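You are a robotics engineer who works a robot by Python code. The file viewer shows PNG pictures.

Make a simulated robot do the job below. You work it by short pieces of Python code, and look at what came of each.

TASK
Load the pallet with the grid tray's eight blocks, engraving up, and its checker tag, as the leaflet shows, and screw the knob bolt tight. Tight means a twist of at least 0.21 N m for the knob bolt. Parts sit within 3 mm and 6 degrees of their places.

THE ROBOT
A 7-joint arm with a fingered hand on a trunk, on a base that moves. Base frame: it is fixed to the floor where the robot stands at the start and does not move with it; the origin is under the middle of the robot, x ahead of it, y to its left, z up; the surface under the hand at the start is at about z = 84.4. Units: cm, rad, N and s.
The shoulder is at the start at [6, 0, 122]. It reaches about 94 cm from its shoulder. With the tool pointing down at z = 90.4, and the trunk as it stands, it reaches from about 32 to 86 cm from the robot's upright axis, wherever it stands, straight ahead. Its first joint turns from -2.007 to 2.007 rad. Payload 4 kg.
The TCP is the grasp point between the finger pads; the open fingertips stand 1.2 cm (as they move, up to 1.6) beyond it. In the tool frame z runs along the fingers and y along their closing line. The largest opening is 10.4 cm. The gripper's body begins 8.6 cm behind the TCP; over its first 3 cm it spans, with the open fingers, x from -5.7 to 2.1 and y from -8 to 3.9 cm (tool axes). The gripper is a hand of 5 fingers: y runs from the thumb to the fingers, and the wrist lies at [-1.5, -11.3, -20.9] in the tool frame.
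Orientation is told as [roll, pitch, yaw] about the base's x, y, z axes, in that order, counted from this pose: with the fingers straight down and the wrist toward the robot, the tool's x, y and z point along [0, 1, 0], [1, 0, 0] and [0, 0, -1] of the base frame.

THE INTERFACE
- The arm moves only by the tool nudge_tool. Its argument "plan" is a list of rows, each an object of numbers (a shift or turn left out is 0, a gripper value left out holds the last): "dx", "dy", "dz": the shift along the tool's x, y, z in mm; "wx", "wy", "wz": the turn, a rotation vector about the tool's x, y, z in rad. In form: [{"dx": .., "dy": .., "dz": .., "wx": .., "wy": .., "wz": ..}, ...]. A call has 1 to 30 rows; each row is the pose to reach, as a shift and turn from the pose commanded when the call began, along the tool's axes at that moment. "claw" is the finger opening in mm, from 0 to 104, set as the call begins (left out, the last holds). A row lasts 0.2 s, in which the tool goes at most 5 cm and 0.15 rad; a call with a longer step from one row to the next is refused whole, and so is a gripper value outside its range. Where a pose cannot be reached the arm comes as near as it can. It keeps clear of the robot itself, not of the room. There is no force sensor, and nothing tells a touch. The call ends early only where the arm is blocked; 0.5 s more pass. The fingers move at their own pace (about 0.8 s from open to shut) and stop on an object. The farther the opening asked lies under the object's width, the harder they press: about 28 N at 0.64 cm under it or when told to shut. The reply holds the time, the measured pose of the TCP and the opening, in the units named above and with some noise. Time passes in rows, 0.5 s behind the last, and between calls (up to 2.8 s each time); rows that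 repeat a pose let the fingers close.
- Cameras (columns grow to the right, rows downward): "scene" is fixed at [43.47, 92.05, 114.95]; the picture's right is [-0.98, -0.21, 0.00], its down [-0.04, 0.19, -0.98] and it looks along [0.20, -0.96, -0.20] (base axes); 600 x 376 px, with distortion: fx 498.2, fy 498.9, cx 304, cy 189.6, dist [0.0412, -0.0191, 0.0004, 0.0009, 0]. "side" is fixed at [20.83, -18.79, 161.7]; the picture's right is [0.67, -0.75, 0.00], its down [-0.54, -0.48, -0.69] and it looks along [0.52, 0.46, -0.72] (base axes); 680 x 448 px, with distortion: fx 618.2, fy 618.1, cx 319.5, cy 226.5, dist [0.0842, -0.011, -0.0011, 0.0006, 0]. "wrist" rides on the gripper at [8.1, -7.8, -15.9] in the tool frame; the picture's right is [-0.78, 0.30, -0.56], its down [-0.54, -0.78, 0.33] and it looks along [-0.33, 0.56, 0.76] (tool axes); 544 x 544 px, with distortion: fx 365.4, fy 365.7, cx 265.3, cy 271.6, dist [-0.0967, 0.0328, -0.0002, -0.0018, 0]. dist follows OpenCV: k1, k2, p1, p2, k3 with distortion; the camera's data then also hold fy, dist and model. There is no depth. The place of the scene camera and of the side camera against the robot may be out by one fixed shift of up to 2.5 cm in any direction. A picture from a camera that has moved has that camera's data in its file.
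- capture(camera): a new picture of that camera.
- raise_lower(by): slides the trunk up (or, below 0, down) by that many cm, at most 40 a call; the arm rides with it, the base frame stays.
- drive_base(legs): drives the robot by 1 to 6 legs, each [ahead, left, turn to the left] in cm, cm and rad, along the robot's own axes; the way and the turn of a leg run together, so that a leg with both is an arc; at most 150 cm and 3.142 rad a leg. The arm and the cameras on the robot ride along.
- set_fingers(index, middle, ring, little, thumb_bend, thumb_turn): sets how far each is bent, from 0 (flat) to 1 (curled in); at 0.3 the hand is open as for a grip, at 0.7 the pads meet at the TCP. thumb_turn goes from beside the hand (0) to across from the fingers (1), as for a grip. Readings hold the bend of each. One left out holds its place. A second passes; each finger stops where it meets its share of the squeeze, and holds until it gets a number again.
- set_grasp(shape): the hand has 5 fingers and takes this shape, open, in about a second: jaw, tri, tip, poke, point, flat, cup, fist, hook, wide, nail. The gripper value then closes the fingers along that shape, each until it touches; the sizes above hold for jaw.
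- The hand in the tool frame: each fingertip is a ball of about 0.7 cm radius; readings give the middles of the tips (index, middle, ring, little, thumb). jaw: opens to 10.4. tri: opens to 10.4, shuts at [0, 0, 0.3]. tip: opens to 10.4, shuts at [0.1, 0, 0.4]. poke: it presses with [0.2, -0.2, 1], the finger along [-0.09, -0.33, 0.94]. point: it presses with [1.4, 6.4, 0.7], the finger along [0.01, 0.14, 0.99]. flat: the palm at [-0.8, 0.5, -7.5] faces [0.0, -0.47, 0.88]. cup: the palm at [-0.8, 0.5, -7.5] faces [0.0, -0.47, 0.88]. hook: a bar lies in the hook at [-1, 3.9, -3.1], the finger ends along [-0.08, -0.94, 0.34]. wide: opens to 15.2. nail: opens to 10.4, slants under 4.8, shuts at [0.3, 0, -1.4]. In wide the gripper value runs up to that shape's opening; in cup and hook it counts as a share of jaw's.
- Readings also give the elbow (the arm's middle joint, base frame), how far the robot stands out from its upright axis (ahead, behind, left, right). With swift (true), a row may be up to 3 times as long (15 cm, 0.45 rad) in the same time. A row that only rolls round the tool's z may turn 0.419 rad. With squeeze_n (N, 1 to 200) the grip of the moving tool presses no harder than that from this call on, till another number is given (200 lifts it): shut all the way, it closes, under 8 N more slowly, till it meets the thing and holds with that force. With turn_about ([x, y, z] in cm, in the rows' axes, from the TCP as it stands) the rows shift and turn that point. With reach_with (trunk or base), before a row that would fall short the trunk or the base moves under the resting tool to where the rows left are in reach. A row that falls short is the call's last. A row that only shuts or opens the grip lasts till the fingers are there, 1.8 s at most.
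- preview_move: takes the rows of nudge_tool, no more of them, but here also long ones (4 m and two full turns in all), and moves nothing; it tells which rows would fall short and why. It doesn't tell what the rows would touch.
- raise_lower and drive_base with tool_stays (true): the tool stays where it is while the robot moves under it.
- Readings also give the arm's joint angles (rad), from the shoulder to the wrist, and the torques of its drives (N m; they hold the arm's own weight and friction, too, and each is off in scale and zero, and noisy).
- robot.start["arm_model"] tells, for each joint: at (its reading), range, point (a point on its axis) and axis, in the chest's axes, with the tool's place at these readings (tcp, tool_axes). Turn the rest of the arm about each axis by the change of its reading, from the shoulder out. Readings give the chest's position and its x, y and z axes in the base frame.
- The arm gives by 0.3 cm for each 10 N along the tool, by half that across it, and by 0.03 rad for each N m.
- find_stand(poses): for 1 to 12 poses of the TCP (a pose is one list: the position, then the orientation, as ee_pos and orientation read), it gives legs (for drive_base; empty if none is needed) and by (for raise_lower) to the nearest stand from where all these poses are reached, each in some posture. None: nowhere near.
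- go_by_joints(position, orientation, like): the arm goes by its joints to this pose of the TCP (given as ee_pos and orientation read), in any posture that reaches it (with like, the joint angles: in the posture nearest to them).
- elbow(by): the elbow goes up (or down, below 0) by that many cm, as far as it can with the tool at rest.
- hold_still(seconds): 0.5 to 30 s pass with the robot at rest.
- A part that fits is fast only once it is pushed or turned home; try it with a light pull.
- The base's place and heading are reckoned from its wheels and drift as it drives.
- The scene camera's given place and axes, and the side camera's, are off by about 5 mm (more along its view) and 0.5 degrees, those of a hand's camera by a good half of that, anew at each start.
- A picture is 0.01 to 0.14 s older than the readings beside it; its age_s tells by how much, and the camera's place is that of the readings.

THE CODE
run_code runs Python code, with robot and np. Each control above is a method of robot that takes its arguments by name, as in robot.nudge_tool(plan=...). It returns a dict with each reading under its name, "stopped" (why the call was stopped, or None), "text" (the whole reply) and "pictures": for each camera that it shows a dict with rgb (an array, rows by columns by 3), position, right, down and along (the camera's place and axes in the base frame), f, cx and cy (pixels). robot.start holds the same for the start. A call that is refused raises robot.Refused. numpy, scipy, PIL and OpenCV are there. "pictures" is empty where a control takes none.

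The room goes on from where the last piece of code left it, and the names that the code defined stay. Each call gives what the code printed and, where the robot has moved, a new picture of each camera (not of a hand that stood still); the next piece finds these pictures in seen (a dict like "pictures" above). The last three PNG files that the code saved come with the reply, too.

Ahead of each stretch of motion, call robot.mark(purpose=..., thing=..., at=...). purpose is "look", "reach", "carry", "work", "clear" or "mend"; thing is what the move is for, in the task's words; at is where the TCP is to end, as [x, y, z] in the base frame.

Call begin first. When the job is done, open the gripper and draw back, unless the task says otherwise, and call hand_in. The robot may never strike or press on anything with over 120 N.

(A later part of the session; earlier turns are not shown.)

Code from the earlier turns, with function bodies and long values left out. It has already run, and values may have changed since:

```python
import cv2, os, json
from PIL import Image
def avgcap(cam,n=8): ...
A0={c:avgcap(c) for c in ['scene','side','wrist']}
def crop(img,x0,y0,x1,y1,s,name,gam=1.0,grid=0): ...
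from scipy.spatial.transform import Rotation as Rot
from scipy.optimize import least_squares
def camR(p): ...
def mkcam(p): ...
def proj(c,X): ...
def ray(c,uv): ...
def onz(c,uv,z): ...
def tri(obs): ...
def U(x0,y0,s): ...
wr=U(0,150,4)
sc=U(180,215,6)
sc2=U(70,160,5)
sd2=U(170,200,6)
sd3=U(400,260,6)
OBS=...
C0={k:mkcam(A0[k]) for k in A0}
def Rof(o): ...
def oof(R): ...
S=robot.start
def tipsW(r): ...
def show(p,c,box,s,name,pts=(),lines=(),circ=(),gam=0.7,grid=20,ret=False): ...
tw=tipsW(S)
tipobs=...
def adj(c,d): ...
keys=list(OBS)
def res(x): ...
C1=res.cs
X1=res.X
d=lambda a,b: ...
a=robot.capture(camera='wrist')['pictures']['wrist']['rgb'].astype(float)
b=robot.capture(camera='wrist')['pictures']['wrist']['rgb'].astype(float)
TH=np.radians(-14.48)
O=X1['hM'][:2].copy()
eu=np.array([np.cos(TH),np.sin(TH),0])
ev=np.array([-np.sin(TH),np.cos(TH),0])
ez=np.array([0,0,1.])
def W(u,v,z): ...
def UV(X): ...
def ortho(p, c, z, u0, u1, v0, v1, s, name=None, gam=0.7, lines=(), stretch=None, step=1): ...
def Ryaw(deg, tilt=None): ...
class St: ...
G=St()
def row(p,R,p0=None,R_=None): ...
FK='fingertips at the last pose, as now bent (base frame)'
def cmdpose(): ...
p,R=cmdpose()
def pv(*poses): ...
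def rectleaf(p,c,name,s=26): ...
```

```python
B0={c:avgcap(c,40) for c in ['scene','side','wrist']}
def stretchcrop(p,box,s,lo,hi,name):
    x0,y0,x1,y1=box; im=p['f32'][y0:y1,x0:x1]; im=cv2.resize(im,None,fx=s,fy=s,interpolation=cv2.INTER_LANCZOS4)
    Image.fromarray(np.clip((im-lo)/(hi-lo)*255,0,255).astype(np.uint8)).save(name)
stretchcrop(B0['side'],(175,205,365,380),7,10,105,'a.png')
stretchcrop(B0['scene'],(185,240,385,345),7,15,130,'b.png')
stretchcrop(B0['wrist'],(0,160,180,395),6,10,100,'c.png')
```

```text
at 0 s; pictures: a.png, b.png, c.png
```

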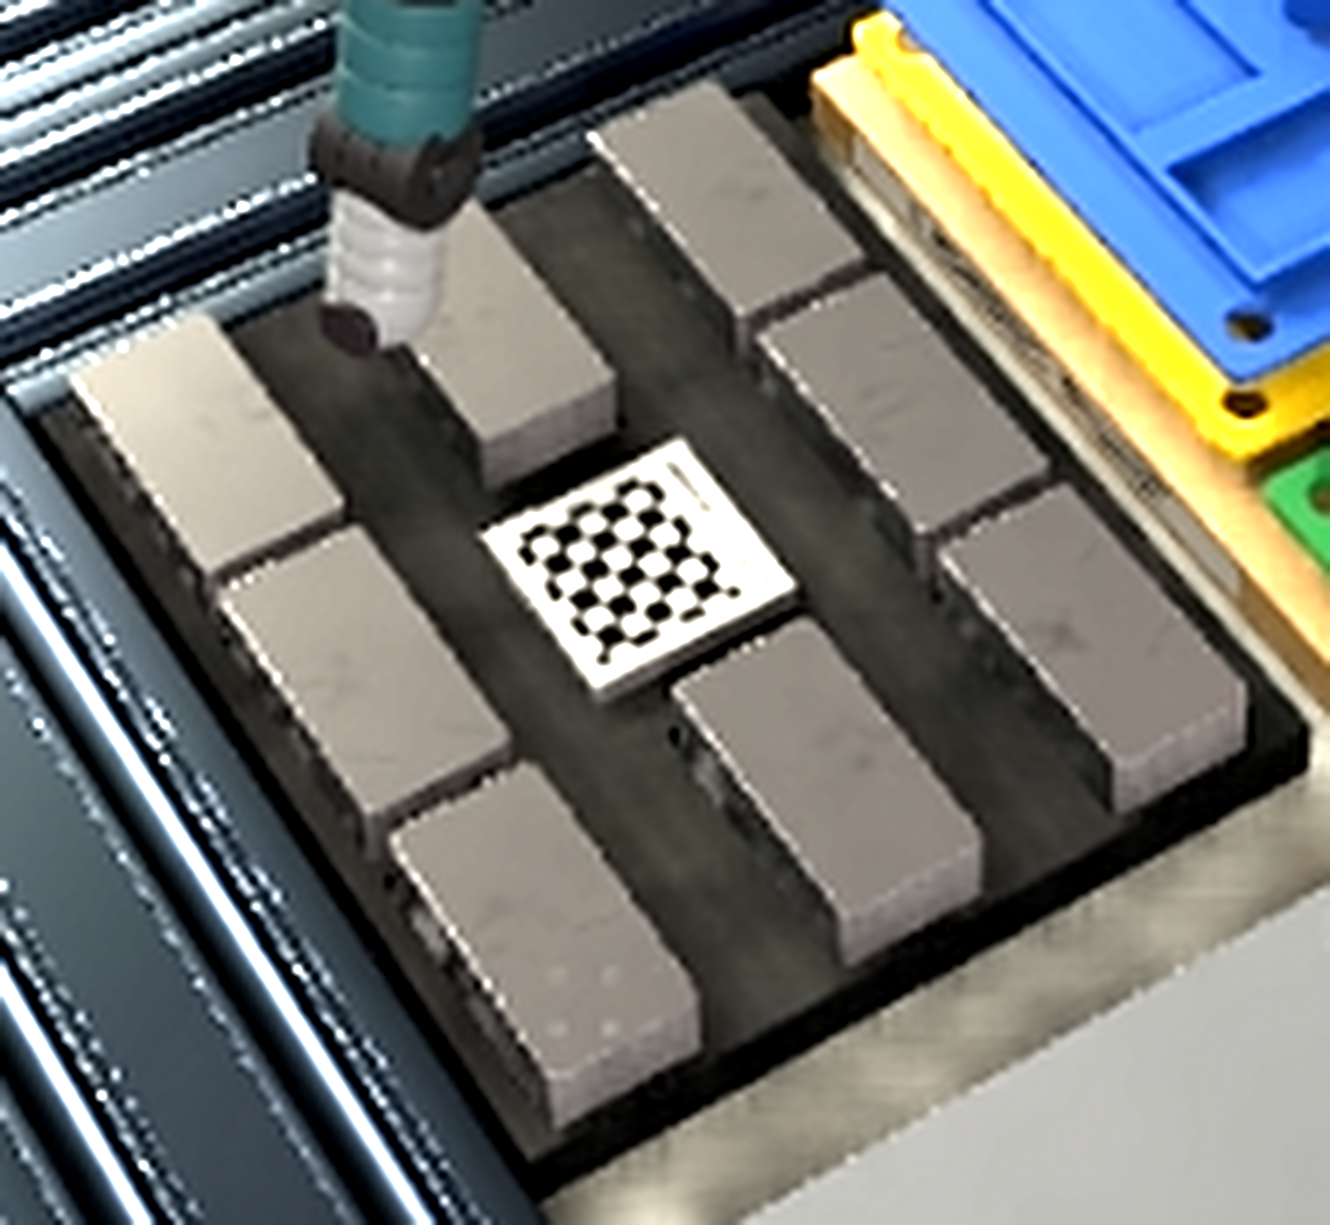

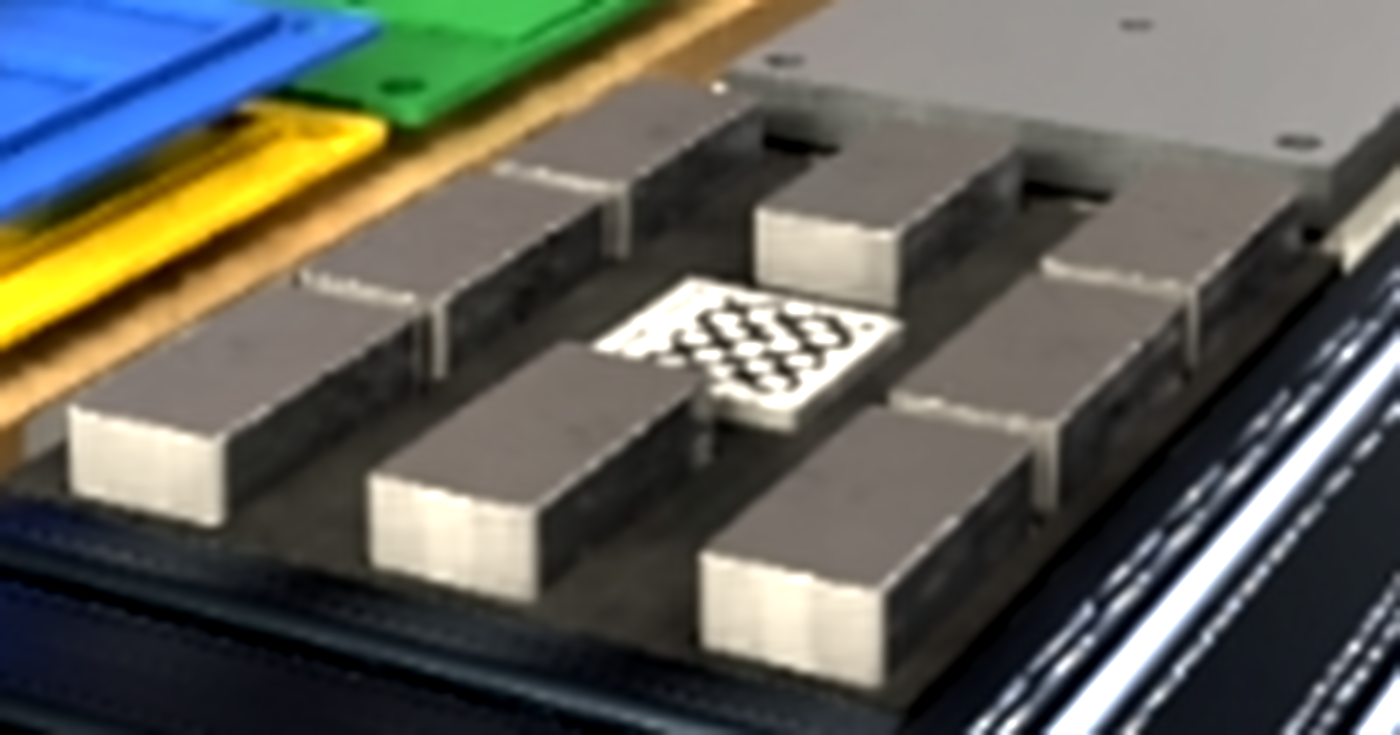

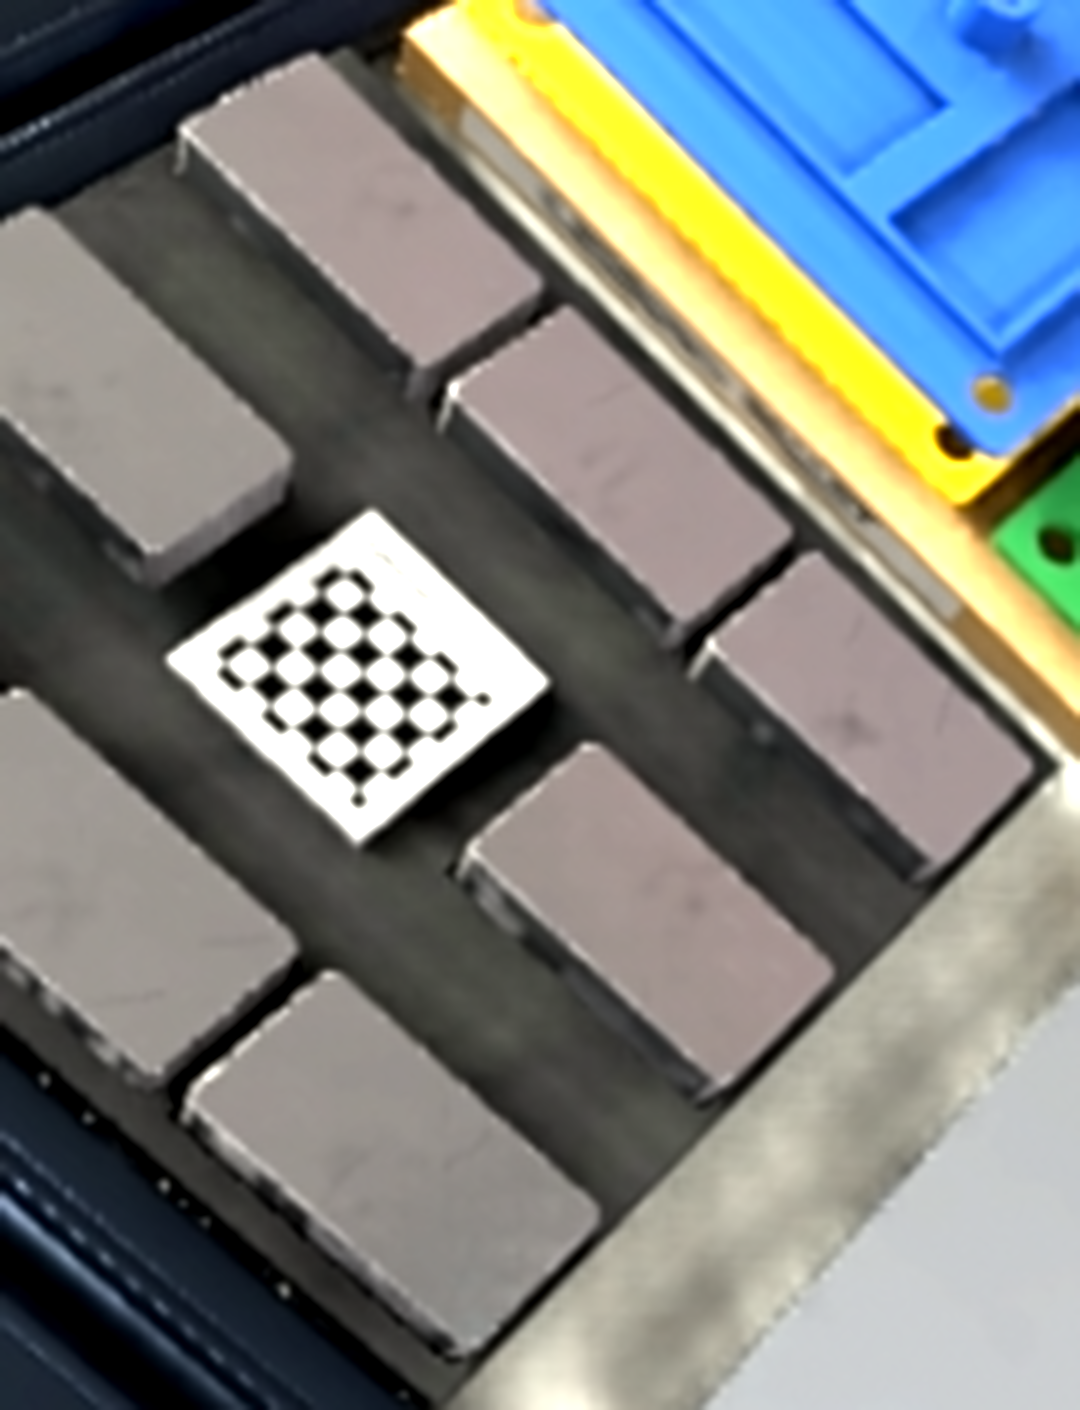

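```python
from scipy.spatial.transform import Slerp
def fillet(pts,rad):
    pts=[np.asarray(p,float) for p in pts]; out=[pts[0]]
    for a,b,c in zip(pts[:-2],pts[1:-1],pts[2:]):
        la,lc=np.linalg.norm(b-a),np.linalg.norm(c-b); r=min(rad,la*0.5,lc*0.5)
        if r<1e-6: out.append(b); continue
        p=b+(a-b)/la*r; q=b+(c-b)/lc*r
        for t in np.linspace(0,1,9): out.append((1-t)**2*p+2*t*(1-t)*b+t*t*q)
    out.append(pts[-1]); return np.array(out)
def traj(p,R=None,via=(),v=4.0,w=0.135,acc=1.3,rad=4,rs=(0,1),vend=None,vstart=None):
    R=G.R if R is None else R
    P=fillet([G.p]+list(via)+[p],rad); L=np.r_[0,np.cumsum(np.linalg.norm(np.diff(P,axis=0),axis=1))]
    rv=Rot.from_matrix(G.R.T@R).as_rotvec(); ang=np.linalg.norm(rv)
    N=400; s=np.linspace(0,1,N); pos=np.stack([np.interp(s*L[-1],L,P[:,i]) for i in range(3)],1)
    f=np.clip((s-rs[0])/(rs[1]-rs[0]),0,1)
    ds=np.maximum(np.diff(s)*L[-1],np.diff(f)*ang*v/w)+1e-9; D=np.r_[0,np.cumsum(ds)]
    vel=np.minimum(v,np.minimum(np.sqrt(2*acc*D+(vstart or 0.3)**2),np.sqrt(2*acc*0.7*(D[-1]-D)+(vend or 0.2)**2)))
    t=np.r_[0,np.cumsum(ds/(0.5*(vel[1:]+vel[:-1])))]; n=max(1,int(np.ceil(t[-1]-0.05)))
    ss=np.interp(np.linspace(0,t[-1],n+1)[1:],t,s)
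    return [(np.array([np.interp(x,s,pos[:,i]) for i in range(3)]),G.R@Rot.from_rotvec(rv*np.interp(x,s,f)).as_matrix()) for x in ss]
def rep(r):
    Rm=Rof(r['orientation']); pm=np.array(r['ee_pos'])
    print('t',r['time'],'cmdUV',UV(G.p),'meas-cmd',pm-G.p,'rot',Rot.from_matrix(Rm@G.R.T).as_rotvec(),'w',r['width'],'stopped',r['stopped'])
def run(poses,quiet=False,**kw):
    assert len(poses)<=30,len(poses)
    r=robot.nudge_tool(plan=[row(p,R) for p,R in poses],**kw)
    G.p,G.R=np.array(poses[-1][0]),poses[-1][1]; G.r=r; G.log.append((G.p.copy(),G.R.copy(),{k:v for k,v in r.items() if k!='pictures'}))
    if not quiet: rep(r)
    if r['stopped'] or 'short' in r['text']: print('!!',r['text']); raise RuntimeError('stopped')
    return r
def go(p,R=None,via=(),claw=None,squeeze_n=None,**kw):
    k={}
    if claw is not None: k['claw']=claw
    if squeeze_n is not None: k['squeeze_n']=squeeze_n
    return run(traj(p,R,via,**kw),**k)
def grip(claw,sq=None):
    k=dict(claw=claw)
    if sq is not None: k['squeeze_n']=sq
    return run([(G.p,G.R)],**k)
def mark(pur,thing,at): robot.mark(purpose=pur,thing=thing,at=[round(float(x),1) for x in at])
tgt=W(12.41,-7.53,96.0)
mark('reach','post',W(12.41,-7.53,92))
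r=robot.set_grasp(shape='tri'); print(r['text']); G.r=r
r=go(tgt,Ryaw(-50),via=[W(12.41,-7.53,102)],claw=24); print(r['text'])
```

```text
time: 0.9
ee_pos: [50.52, 14.58, 117.09]
orientation: [-0.001, 0.0, -0.001]
width: 10.24
shape: tri
bend: [0.31, 0.3, 0.92, 0.92, 0.3, 0.97]
fingertips: [[0.8, 5.82, 0.24], [-0.93, 5.88, 0.56], [-2.46, -0.84, -5.02], [-3.61, -0.9, -5.53], [-0.02, -5.92, 0.26]]
joint angles: [-0.45, 0.168, -0.086, 1.958, -0.487, 0.452, 0.749]
joint torques: [1.82, -10.97, -0.46, -6.72, -0.46, -0.53, 0.06]
elbow: [11.76, 2.41, 156.42]
trunk travel left (down, up): [-80.0, 19.0]
robot x, y, heading: [0.13, 0.19, -0.001]
stands out: [58.2, 27.6, 27.6, 27.6]
chest position: [0.04, 0.16, 121.88]
chest axes: [[1.0, 0.0, -0.0009], [0.0, 1.0, -0.001], [0.0009, 0.001, 1.0]]
t 4.7 cmdUV [12.41 -7.53 96.  ] meas-cmd [0.216 0.021 0.08 ] rot [-0.004 -0.002  0.006] w 2.33 stopped None
time: 4.7
ee_pos: [64.45, -5.65, 96.08]
orientation: [0.0, -0.004, -1.119]
width: 2.33
shape: tri
bend: [0.61, 0.61, 0.95, 0.96, 0.62, 1.0]
fingertips: [[0.83, 1.89, 0.31], [-0.76, 1.85, 0.41], [-2.52, -0.69, -5.49], [-3.78, -0.85, -6.18], [0.09, -1.93, 0.29]]
joint angles: [-0.391, 1.002, -0.48, 1.459, -0.41, 0.571, 1.607]
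joint torques: [1.66, -21.0, -4.26, -4.27, -0.71, -0.01, 0.12]
elbow: [33.16, 11.34, 140.98]
joints allow a turn about the tool's z of: [1.92, -3.665]
trunk travel left (down, up): [-80.0, 19.0]
robot x, y, heading: [0.13, 0.19, -0.001]
stands out: [68.2, 27.6, 27.6, 27.6]
chest position: [0.26, 0.08, 121.97]
chest axes: [[1.0, 0.0, -0.002], [0.0, 1.0, -0.001], [0.002, 0.001, 1.0]]
at 5 s; pictures: scene, wrist, side
```

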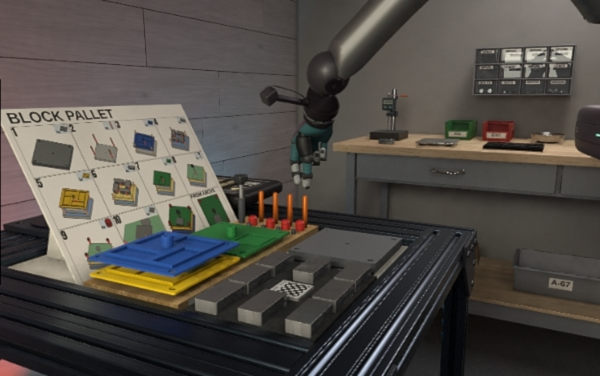

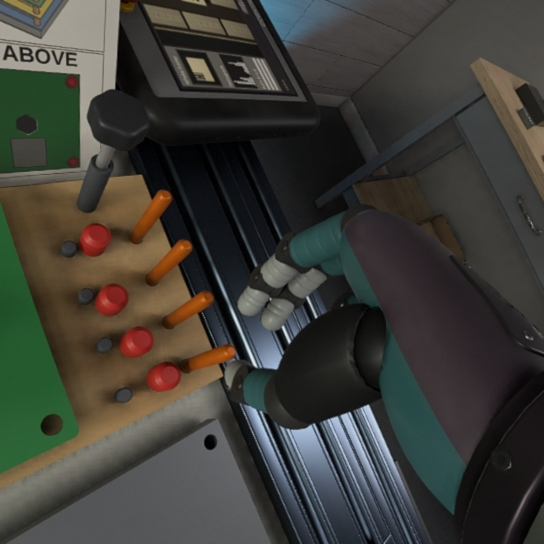

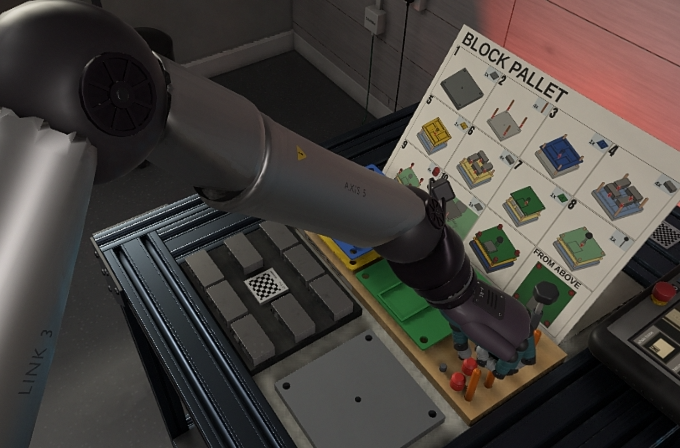

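```python
def snap(cams=('wrist','scene','side'),n=6):
    V={c:avgcap(c,n) for c in cams}; V['r']={k:v for k,v in G.r.items() if k!='pictures'}; V['p']=G.p.copy(); V['R']=G.R.copy(); return V
V1=snap()
for V,r in ((A0,robot.start),(V1,V1['r'])):
    c=mkcam(V['wrist']); Rm=Rof(r['orientation']); print(Rm.T@(c['C']-r['ee_pos']),Rot.from_matrix(Rm.T@c['R']).as_rotvec())
c=mkcam(A0['wrist']); Rm=Rof(S['orientation']); HEt=Rm.T@(c['C']-S['ee_pos']); HER=Rm.T@c['R']
dHt=c['R'].T@(C1['wrist']['C']-c['C']); dHR=c['R'].T@C1['wrist']['R']
def wcam0(V):
    c=mkcam(V['wrist']); c['C']=c['C']+c['R']@dHt; c['R']=c['R']@dHR; return c
c=wcam0(V1)
show(V1['wrist'],c,(0,80,300,480),3.5,'a.png',pts=[X1[k] for k in X1 if k[0] in 'hgpck'],circ=[(t,0.7) for t in tipsW(G.r)])
show(V1['scene'],C1['scene'],(230,80,350,245),8,'b.png',pts=[X1[k] for k in X1 if k[0] in 'hgpck'],circ=[(t,0.7) for t in tipsW(G.r)])
show(V1['wrist'],c,(120,170,300,420),6,'c.png')
```

```text
[  8.088  -7.828 -15.892] [-0.676  0.67   2.505]
[  8.08   -7.998 -15.872] [-0.674  0.672  2.506]
at 5 s; pictures: a.png, b.png, c.png
```

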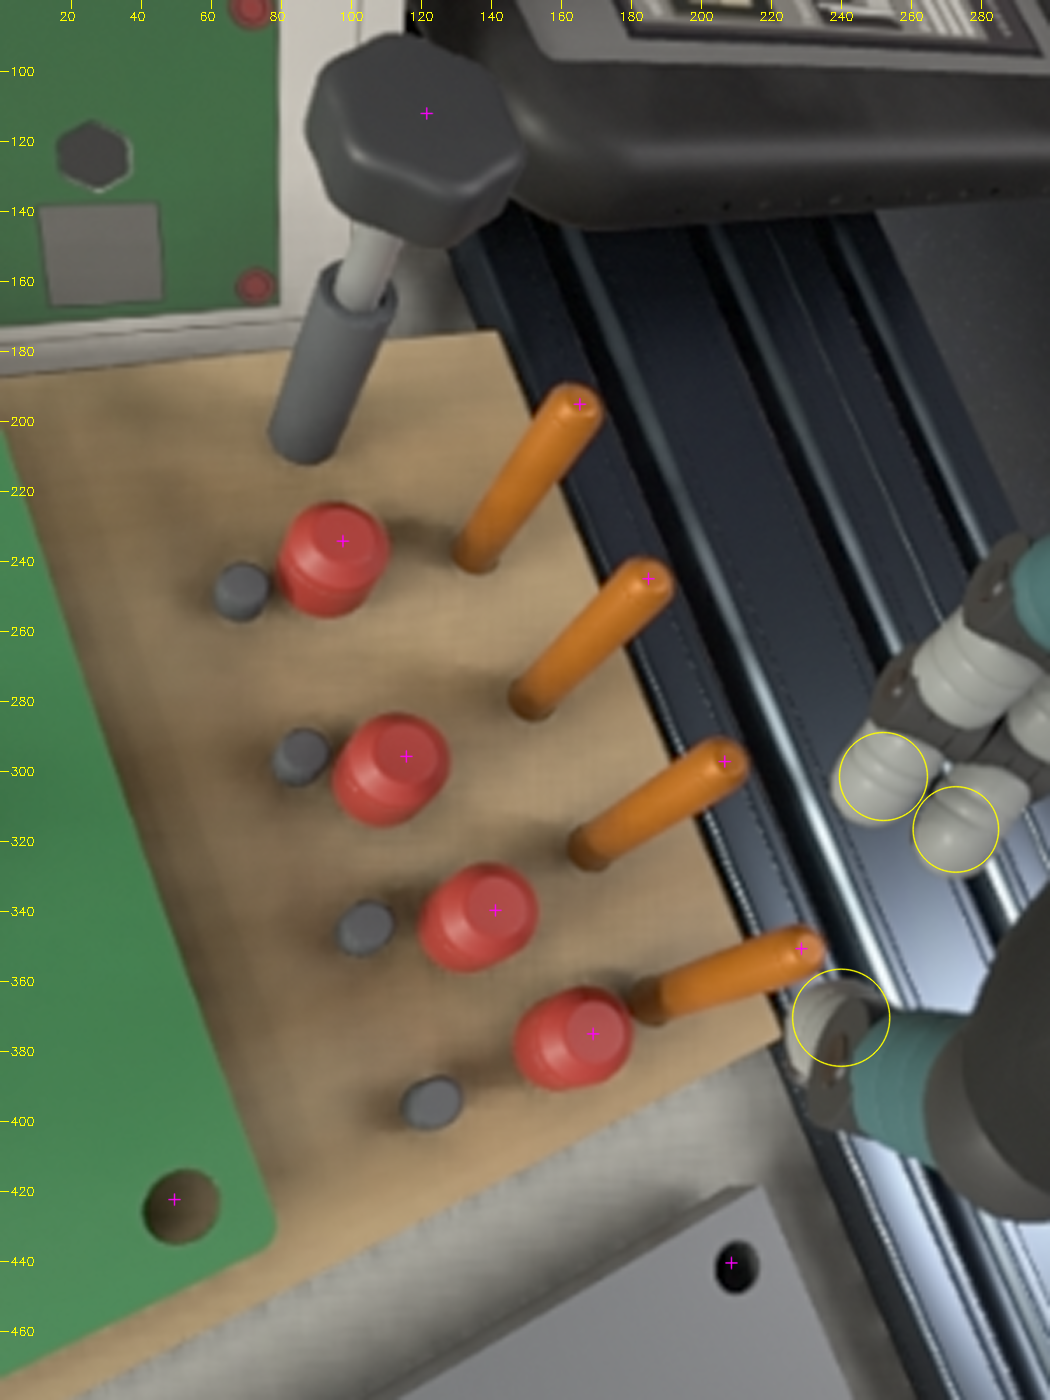

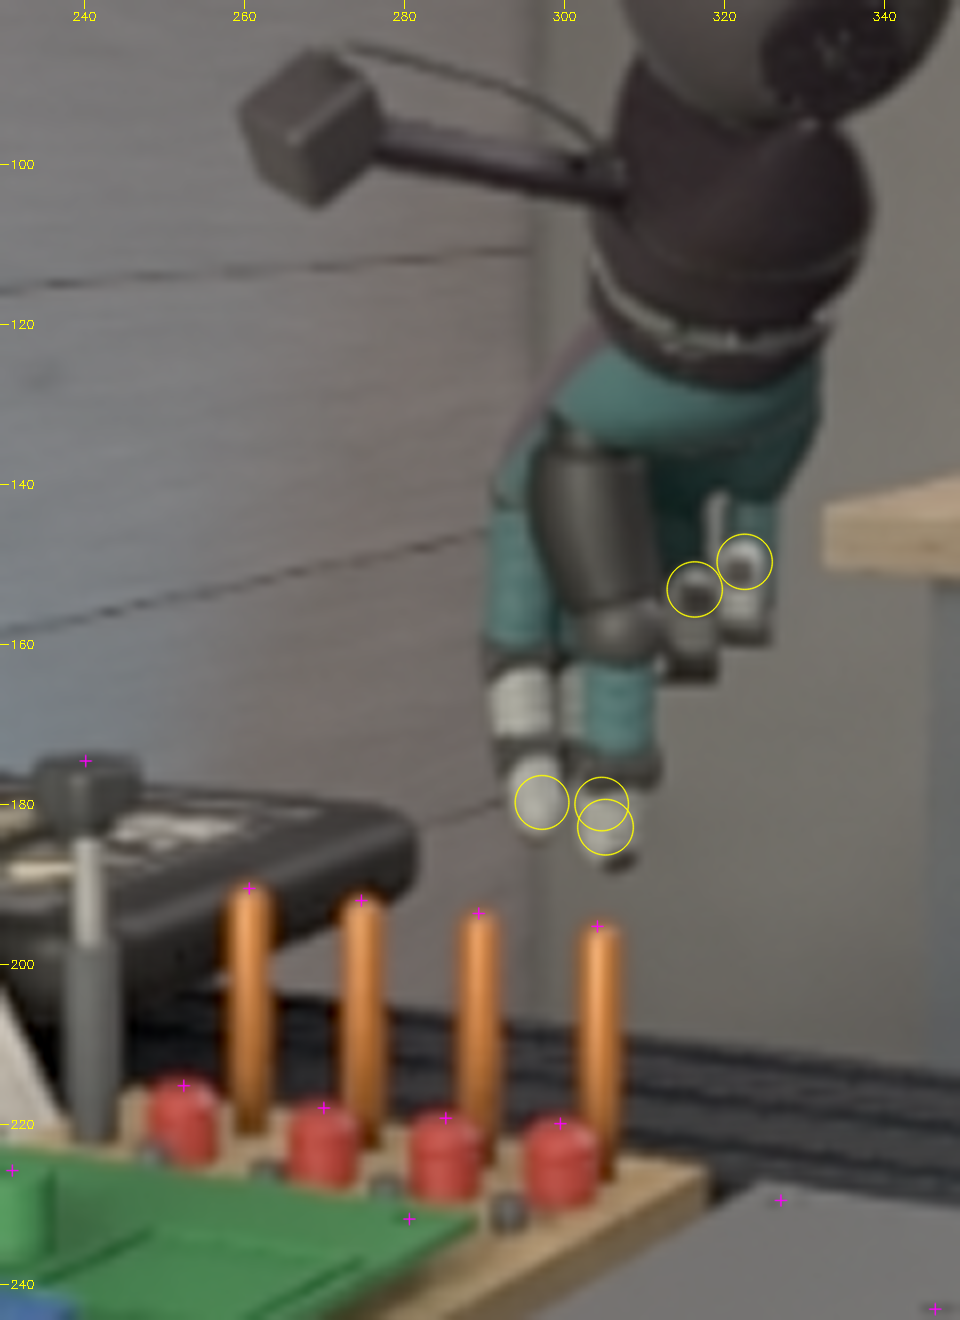

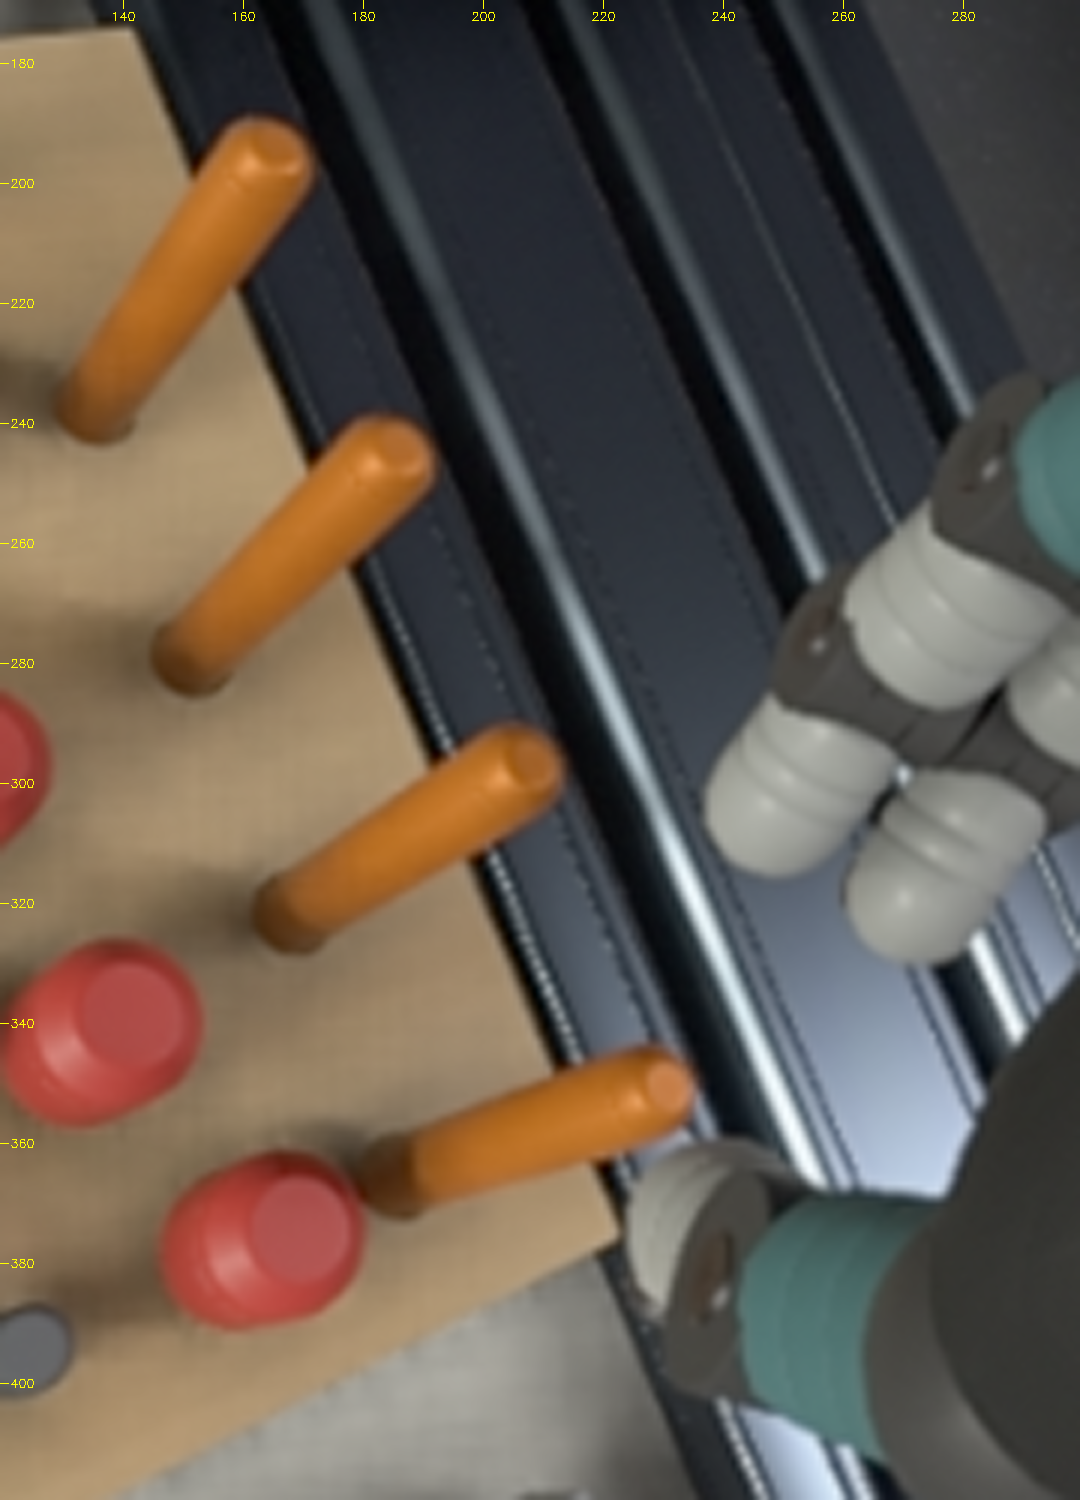

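```python
HEt=np.array([8.088,-7.828,-15.892])
def handpose(V):
    c=mkcam(V['wrist']); Rh=c['R']@HER.T; return c['C']-Rh@HEt,Rh
ph,Rh=handpose(V1); print(ph-G.p,Rot.from_matrix(Rh@G.R.T).as_rotvec())
a=U(0,80,3.5); b=U(120,170,6)
VIEWS={'w0':A0['wrist'],'w1':V1['wrist']}
for k in OBS:
    if 'wrist' in OBS[k]: OBS[k]['w0']=OBS[k].pop('wrist')
for k,uv in dict(hC=a(737,1267),g_mm=a(181,1206),p0=b(667,1082),p1=b(532,765),p2=b(398,455),p3=b(273,155),c0=b(299,1225),c1=b(129,1015),c2=a(408,755),c3=a(344,537),knob=a(427,113)).items(): OBS[k]['w1']=uv
OBS['pb0']=dict(w1=b(392,1181),side=sd3(409,829),scene=sc2(1175,334))
OBS['pb1']=dict(w1=b(292,914),side=sd3(529,750))
OBS['pb2']=dict(w1=b(192,657),side=sd3(644,672))
OBS['pb3']=dict(w1=b(95,411),side=sd3(755,599))
OBS['board']=dict(side=sd3(423,962),scene=sc(832,66),w1=b(621,1238))
OBS['board2']=dict(side=sd3(1004,569),w1=b(130,29))
TIP=[('scene',tw[i],uv,1.5) for i,uv in tipobs['scene'].items()]+[('side',tw[i],uv,1.5) for i,uv in tipobs['side'].items()]
TIP+=[('w0',tw[i],uv,4) for i,uv in tipobs['wrist'].items()]
t1=ph+np.array(V1['r']['fingertips'])@Rh.T
TIP+=[('w1',t1[0],b(780,803),2),('w1',t1[1],b(920,888),2),('scene',t1[0],U(230,80,8)(538,803),1.0)]
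PLANES=[['hA','hB','hM','hC'],['g_mp','g_pp','g_pm','g_mm'],['b_mp','b_pp','b_pm','b_mm'],['t_pp','t_pm','t_mm','t_mp'],['p0','p1','p2','p3'],['c0','c1','c2','c3'],['pb0','pb1','pb2','pb3','board','board2']]
def BA(verbose=True):
    global C1,X1,dHt,dHR
    keys=[k for k in OBS if len(OBS[k])>1]; vk=list(VIEWS); cv={k:mkcam(VIEWS[k]) for k in vk}; cv.update(scene=C0['scene'],side=C0['side'])
    X0=np.array([X1[k] if k in X1 else tri([(C1.get(c,cv[c]),uv) for c,uv in OBS[k].items()])[0] for k in keys]); n0=21+6*len(vk)
    def res(x):
        sh=x[:3]; cs={'scene':adj(C0['scene'],x[3:9]+np.r_[sh,0,0,0]),'side':adj(C0['side'],x[9:15]+np.r_[sh,0,0,0])}
        o=[sh/1.3,x[3:6]/0.5,x[6:9]/0.007,x[9:12]/0.5,x[12:15]/0.007,x[15:18]/0.25,x[18:21]/0.005]
        dR=Rot.from_rotvec(x[18:21]).as_matrix()
        for i,k in enumerate(vk):
            c=dict(cv[k]); c['C']=c['C']+c['R']@x[15:18]; c['R']=c['R']@dR; d=x[21+6*i:27+6*i]; cs[k]=adj(c,d); o+=[d[:3]/0.04,d[3:]/0.0015]
        X=dict(zip(keys,x[n0:].reshape(-1,3)))
        for cn in cs:
            ks=[k for k in keys if cn in OBS[k]]
            if ks: o.append(((proj(cs[cn],np.array([X[k] for k in ks]))-np.array([OBS[k][cn] for k in ks]))/0.4).ravel())
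        for cn,P,uv,sg in TIP: o.append((proj(cs[cn],P)-uv)/sg)
        for g in PLANES:
            z=np.array([X[k][2] for k in g if k in X]); o.append((z-z.mean())/0.03)
        res.cs=cs;res.X=X
        return np.concatenate(o)
    s=least_squares(res,np.r_[np.zeros(n0),X0.ravel()],loss='soft_l1',f_scale=2,x_scale='jac'); res(s.x)
    C1=res.cs; X1=res.X; dHt=s.x[15:18]; dHR=Rot.from_rotvec(s.x[18:21]).as_matrix()
    print('cost',s.cost,'HE',s.x[15:21]); print(s.x[21:n0].reshape(-1,6))
    if verbose:
        for k in keys: print(k,UV(X1[k]),{c:np.round(proj(C1[c],X1[k])-uv,1).tolist() for c,uv in OBS[k].items()})
        print([(c,np.round(proj(C1[c],P)-uv,1).tolist()) for c,P,uv,sg in TIP])
BA()
```

```text
[0.163 0.172 0.051] [-0.003 -0.004  0.006]
cost 49.25828631141882 HE [ 0.2   -0.012 -0.096  0.001  0.003  0.002]
[[ 0.001 -0.003  0.009 -0.     0.    -0.   ]
 [ 0.     0.001 -0.004 -0.    -0.    -0.   ]]
hA [ 6.848  6.842 86.525] {'side': [0.1, 0.0], 'scene': [0.0, -0.0], 'w0': [-0.1, -0.0]}
hB [-6.833  6.867 86.53 ] {'side': [-0.2, -0.0], 'scene': [-0.3, 0.2], 'w0': [0.1, 0.2]}
hM [-0.03   0.027 86.528] {'side': [0.0, 0.0], 'scene': [-0.1, 0.1], 'w0': [-0.0, 0.0]}
hC [ 6.784 -6.801 86.515] {'side': [-0.1, -0.1], 'scene': [1.2, -0.5], 'w0': [0.0, -0.1], 'w1': [-0.1, -0.1]}
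g_mp [12.676 15.513 87.543] {'side': [-0.0, 0.2], 'scene': [-0.2, 0.3], 'w0': [0.1, 0.0]}
g_pp [26.338 15.489 87.525] {'side': [-0.1, -0.3], 'w0': [0.1, 0.3]}
g_pm [26.367  1.888 87.523] {'side': [0.2, -0.5], 'scene': [0.6, 0.2]}
g_mm [12.641  1.934 87.529] {'side': [-0.3, -0.2], 'scene': [1.2, 0.2], 'w0': [0.3, 0.0], 'w1': [-0.1, -0.1]}
g_boss [19.41   8.718 89.525] {'side': [-0.2, 0.1], 'scene': [-0.4, -0.2], 'w0': [0.1, 0.2]}
b_mp [12.742 32.491 89.962] {'side': [0.3, 0.4], 'scene': [-0.1, -0.2], 'w0': [-0.3, -0.1]}
b_pp [26.417 32.676 89.967] {'side': [0.2, -0.1], 'scene': [0.3, 0.4], 'w0': [-0.0, -0.2]}
b_pm [26.348 18.976 89.96 ] {'side': [-0.3, 0.4], 'w0': [0.3, -0.4]}
b_mm [12.803 19.007 89.959] {'side': [0.2, -0.4], 'scene': [1.4, 0.5], 'w0': [0.2, -0.4]}
b_boss [19.473 25.718 92.25 ] {'side': [0.0, 0.3], 'scene': [-0.3, -0.4], 'w0': [-0.2, 0.2]}
y_mm [12.778 18.92  87.345] {'side': [0.1, -0.2], 'w0': [-0.1, 0.1]}
t_pp [ 2.083 25.688 86.39 ] {'side': [0.1, -0.0], 'w0': [-0.0, 0.0]}
t_pm [ 2.043 20.656 86.412] {'side': [-0.2, 0.5], 'scene': [-0.6, 0.3], 'w0': [0.0, 0.1]}
t_mm [-2.964 20.644 86.379] {'side': [-0.3, 0.2], 'scene': [-0.4, -0.5], 'w0': [-0.0, 0.0]}
t_mp [-2.931 25.731 86.379] {'side': [0.1, -0.0], 'scene': [0.5, -0.1], 'w0': [0.0, -0.4]}
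p0 [12.38  -7.532 92.909] {'side': [0.3, 0.4], 'scene': [-0.1, -0.6], 'w1': [-0.2, 0.2]}
p1 [15.837 -7.541 92.901] {'side': [0.2, 0.1], 'scene': [0.3, -0.4], 'w1': [-0.1, 0.0]}
p2 [19.33  -7.502 92.909] {'side': [-0.2, 0.2], 'scene': [0.0, 0.1], 'w1': [-0.0, -0.1]}
p3 [22.852 -7.519 92.891] {'side': [-0.3, -0.2], 'scene': [-0.0, 0.1], 'w1': [0.2, -0.1]}
c0 [12.426 -5.338 88.137] {'side': [0.5, -0.0], 'scene': [-0.3, -0.1], 'w1': [0.0, 0.3]}
c1 [15.276 -4.458 88.139] {'side': [0.4, -0.2], 'scene': [-0.3, 0.1], 'w1': [0.1, 0.2]}
c2 [18.546 -3.966 88.14 ] {'side': [0.3, -0.1], 'scene': [0.1, -0.0], 'w1': [-0.0, 0.1]}
c3 [23.043 -4.296 88.149] {'side': [0.7, -0.2], 'scene': [-0.0, 0.3], 'w1': [-0.0, 0.3]}
knob [26.243 -4.861 96.473] {'side': [-0.1, -0.0], 'scene': [-0.2, 0.0], 'w1': [0.1, 0.0]}
L_tr [ 44.233  -8.115 110.925] {'scene': [-0.1, -0.2], 'w0': [-0.1, 0.1]}
L1 [ 40.131  28.126 104.023] {'side': [0.2, -0.1], 'scene': [-0.0, -0.2], 'w0': [-0.3, 0.2]}
pb0 [12.361 -7.482 86.089] {'w1': [0.5, -0.2], 'side': [-0.6, -0.6], 'scene': [-0.2, 0.9]}
pb1 [15.91  -7.572 86.088] {'w1': [0.2, -0.2], 'side': [-0.3, -0.1]}
pb2 [19.436 -7.601 86.098] {'w1': [-0.0, -0.2], 'side': [-0.3, 0.2]}
pb3 [22.931 -7.613 86.096] {'w1': [0.0, -0.2], 'side': [-0.4, 0.2]}
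board [ 10.434 -10.03   86.099] {'side': [-0.0, 0.2], 'scene': [-0.3, -0.1], 'w1': [-0.1, 0.0]}
board2 [ 28.357 -10.136  86.099] {'side': [0.1, 0.1], 'w1': [-0.1, 0.1]}
[('scene', [-0.3, -0.4]), ('scene', [0.1, 0.4]), ('side', [0.3, -0.5]), ('side', [0.4, -0.3]), ('side', [0.8, 0.5]), ('side', [-0.7, -0.2]), ('side', [-0.1, -0.4]), ('w0', [-0.3, 0.0]), ('w0', [-0.5, -0.7]), ('w0', [-0.3, -1.0]), ('w0', [1.0, 0.9]), ('w1', [1.4, -0.4]), ('w1', [-1.1, 0.5]), ('scene', [0.5, 0.3])]
at 5 s; pictures: none, as the robot has not moved
```

```python
G.p=G.p+np.array([0.14,0.18,0.0])
def wcam(V): 
    c=mkcam(V['wrist']); c['C']=c['C']+c['R']@dHt; c['R']=c['R']@dHR; return c
def camerr(r=None):
    p=robot.capture(camera='wrist')['pictures']['wrist']; ph,Rh=handpose({'wrist':p}); return ph,Rh
def rep(r):
    ph,Rh=camerr(); d=ph-G.p
    print('t',r['time'],'cmd',UV(G.p),'err(uvz)',np.array([d@eu,d@ev,d[2]]),'rot',Rot.from_matrix(Rh@G.R.T).as_rotvec(),'w',r['width'],r['stopped'] or '')
R=Ryaw(-50)
p=W(12.37,-7.51,92.05)-R@np.array([0.05,0.12,0])
mark('reach','post',p)
go(p,R,v=2)
r=grip(0,15); print(r['fingertips'],r['bend'],r['joint torques'])
V2=snap()
show(V2['wrist'],wcam(V2),(150,240,340,420),6,'a.png')
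show(V2['scene'],C1['scene'],(270,150,340,245),10,'b.png')
```

```text
t 6.1 cmd [12.255 -7.45  92.05 ] err(uvz) [ 0.042 -0.015  0.03 ] rot [-0.003 -0.006  0.005] w 2.33 
t 7.6 cmd [12.255 -7.45  92.05 ] err(uvz) [ 0.09  -0.029 -0.024] rot [-0.003 -0.006  0.005] w 0.15 
[[1.03, 0.98, 0.45], [-0.93, 0.19, 0.27], [-2.51, -0.63, -5.81], [-3.53, -0.71, -6.52], [-0.1, -0.36, 0.26]] [0.67, 0.72, 0.97, 0.98, 0.71, 1.0] [1.54, -20.8, -4.4, -3.61, -0.65, 0.12, 0.1]
at 8 s; pictures: scene, wrist, side, a.png, b.png
```

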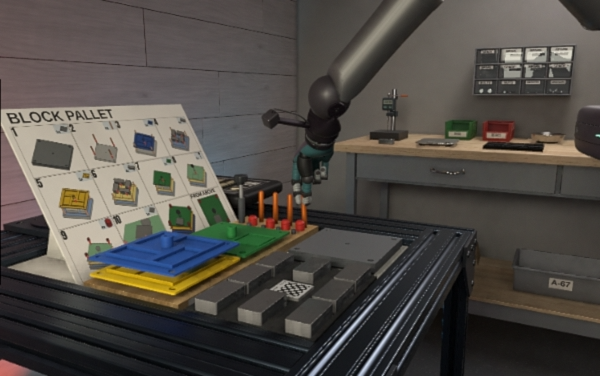

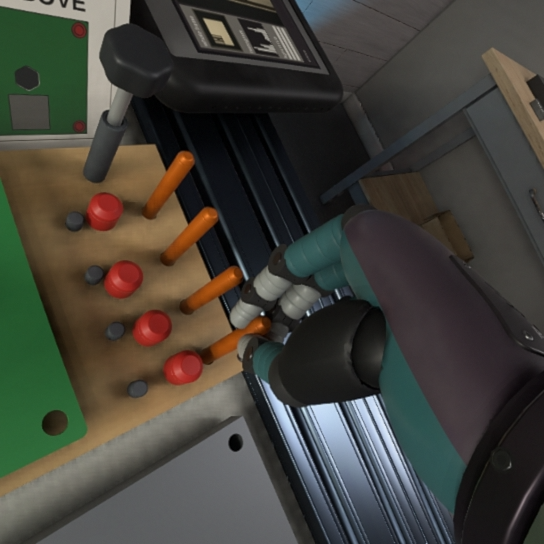

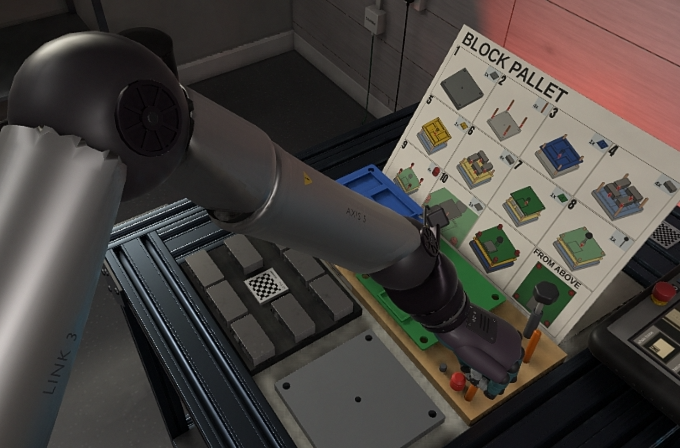

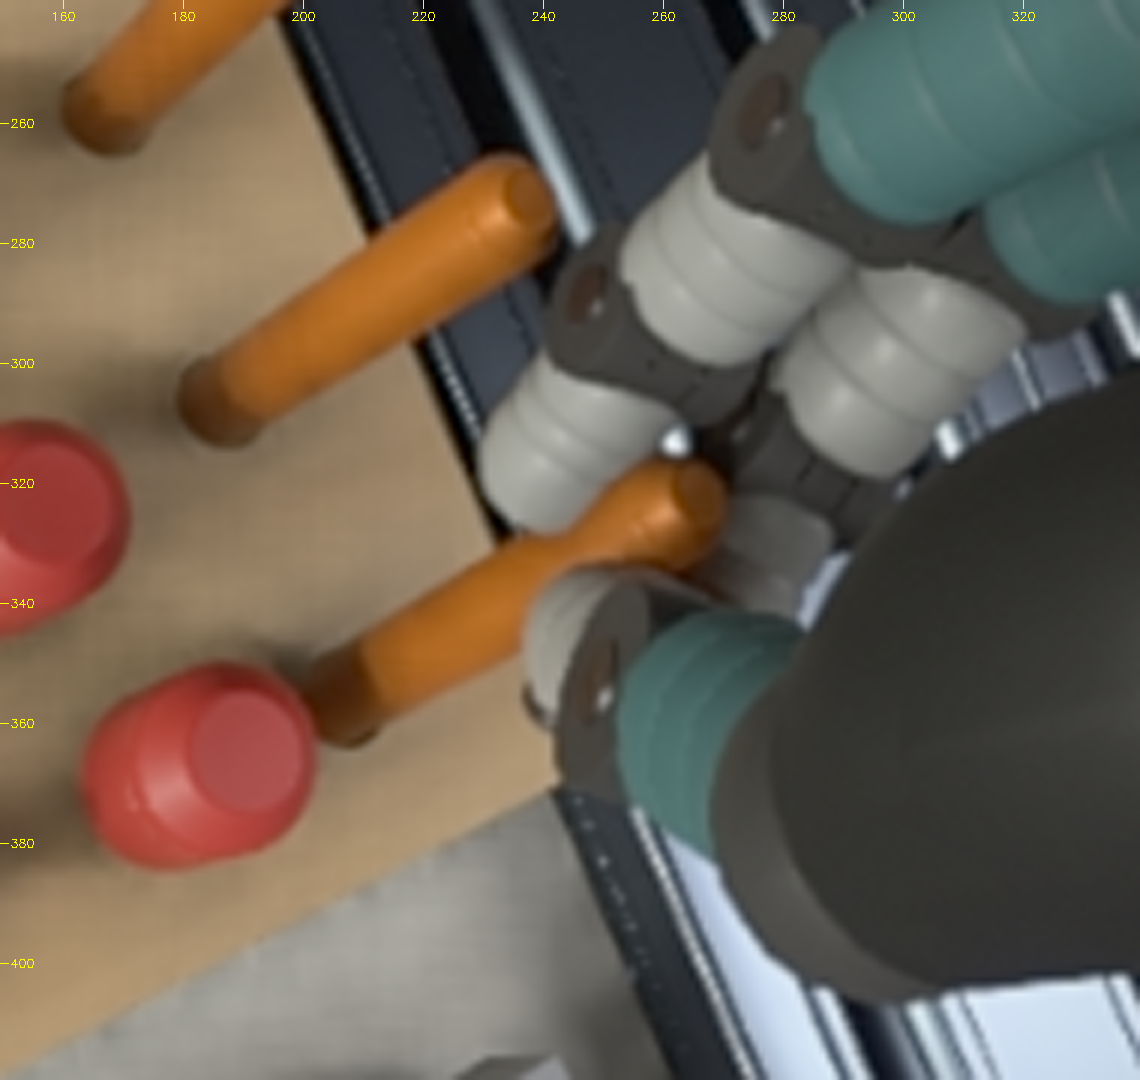

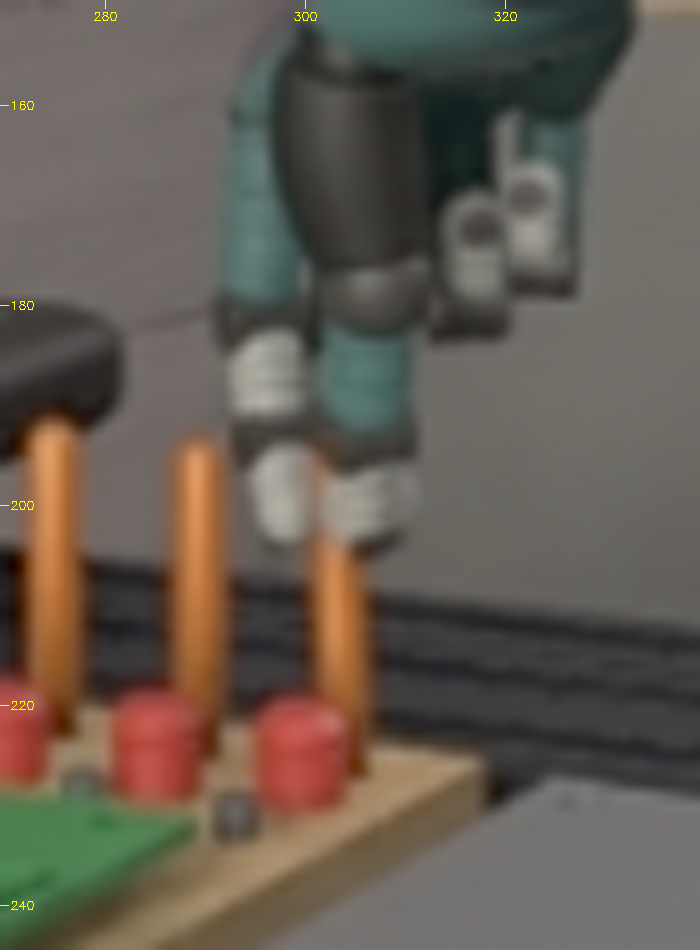

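```python
a=U(150,240,6)
c=wcam(V2); ph,Rh=handpose(V2)
X=onz(c,a(700,503),92.9); print(UV(X),Rh.T@(X-ph))
X=onz(c,a(345,705),86.09); print(UV(X),Rh.T@(X-ph))
X=onz(c,a(529,198),92.9); print(UV(X))
tp=ph+np.array(G.r['fingertips'])@Rh.T
show(V2['wrist'],c,(190,270,310,380),10,'a.png',circ=[(t,0.7) for t in tp[[0,1,4]]])
show(V2['side'],C1['side'],(440,340,530,420),12,'b.png',circ=[(t,0.7) for t in tp[[0,1,4]]])
```

```text
[12.854 -7.888 92.9  ] [ 0.128  0.646 -0.87 ]
[12.3   -7.499 86.09 ] [-0.072 -0.046  5.936]
[15.854 -7.52  92.9  ]
at 8 s; pictures: a.png, b.png
```

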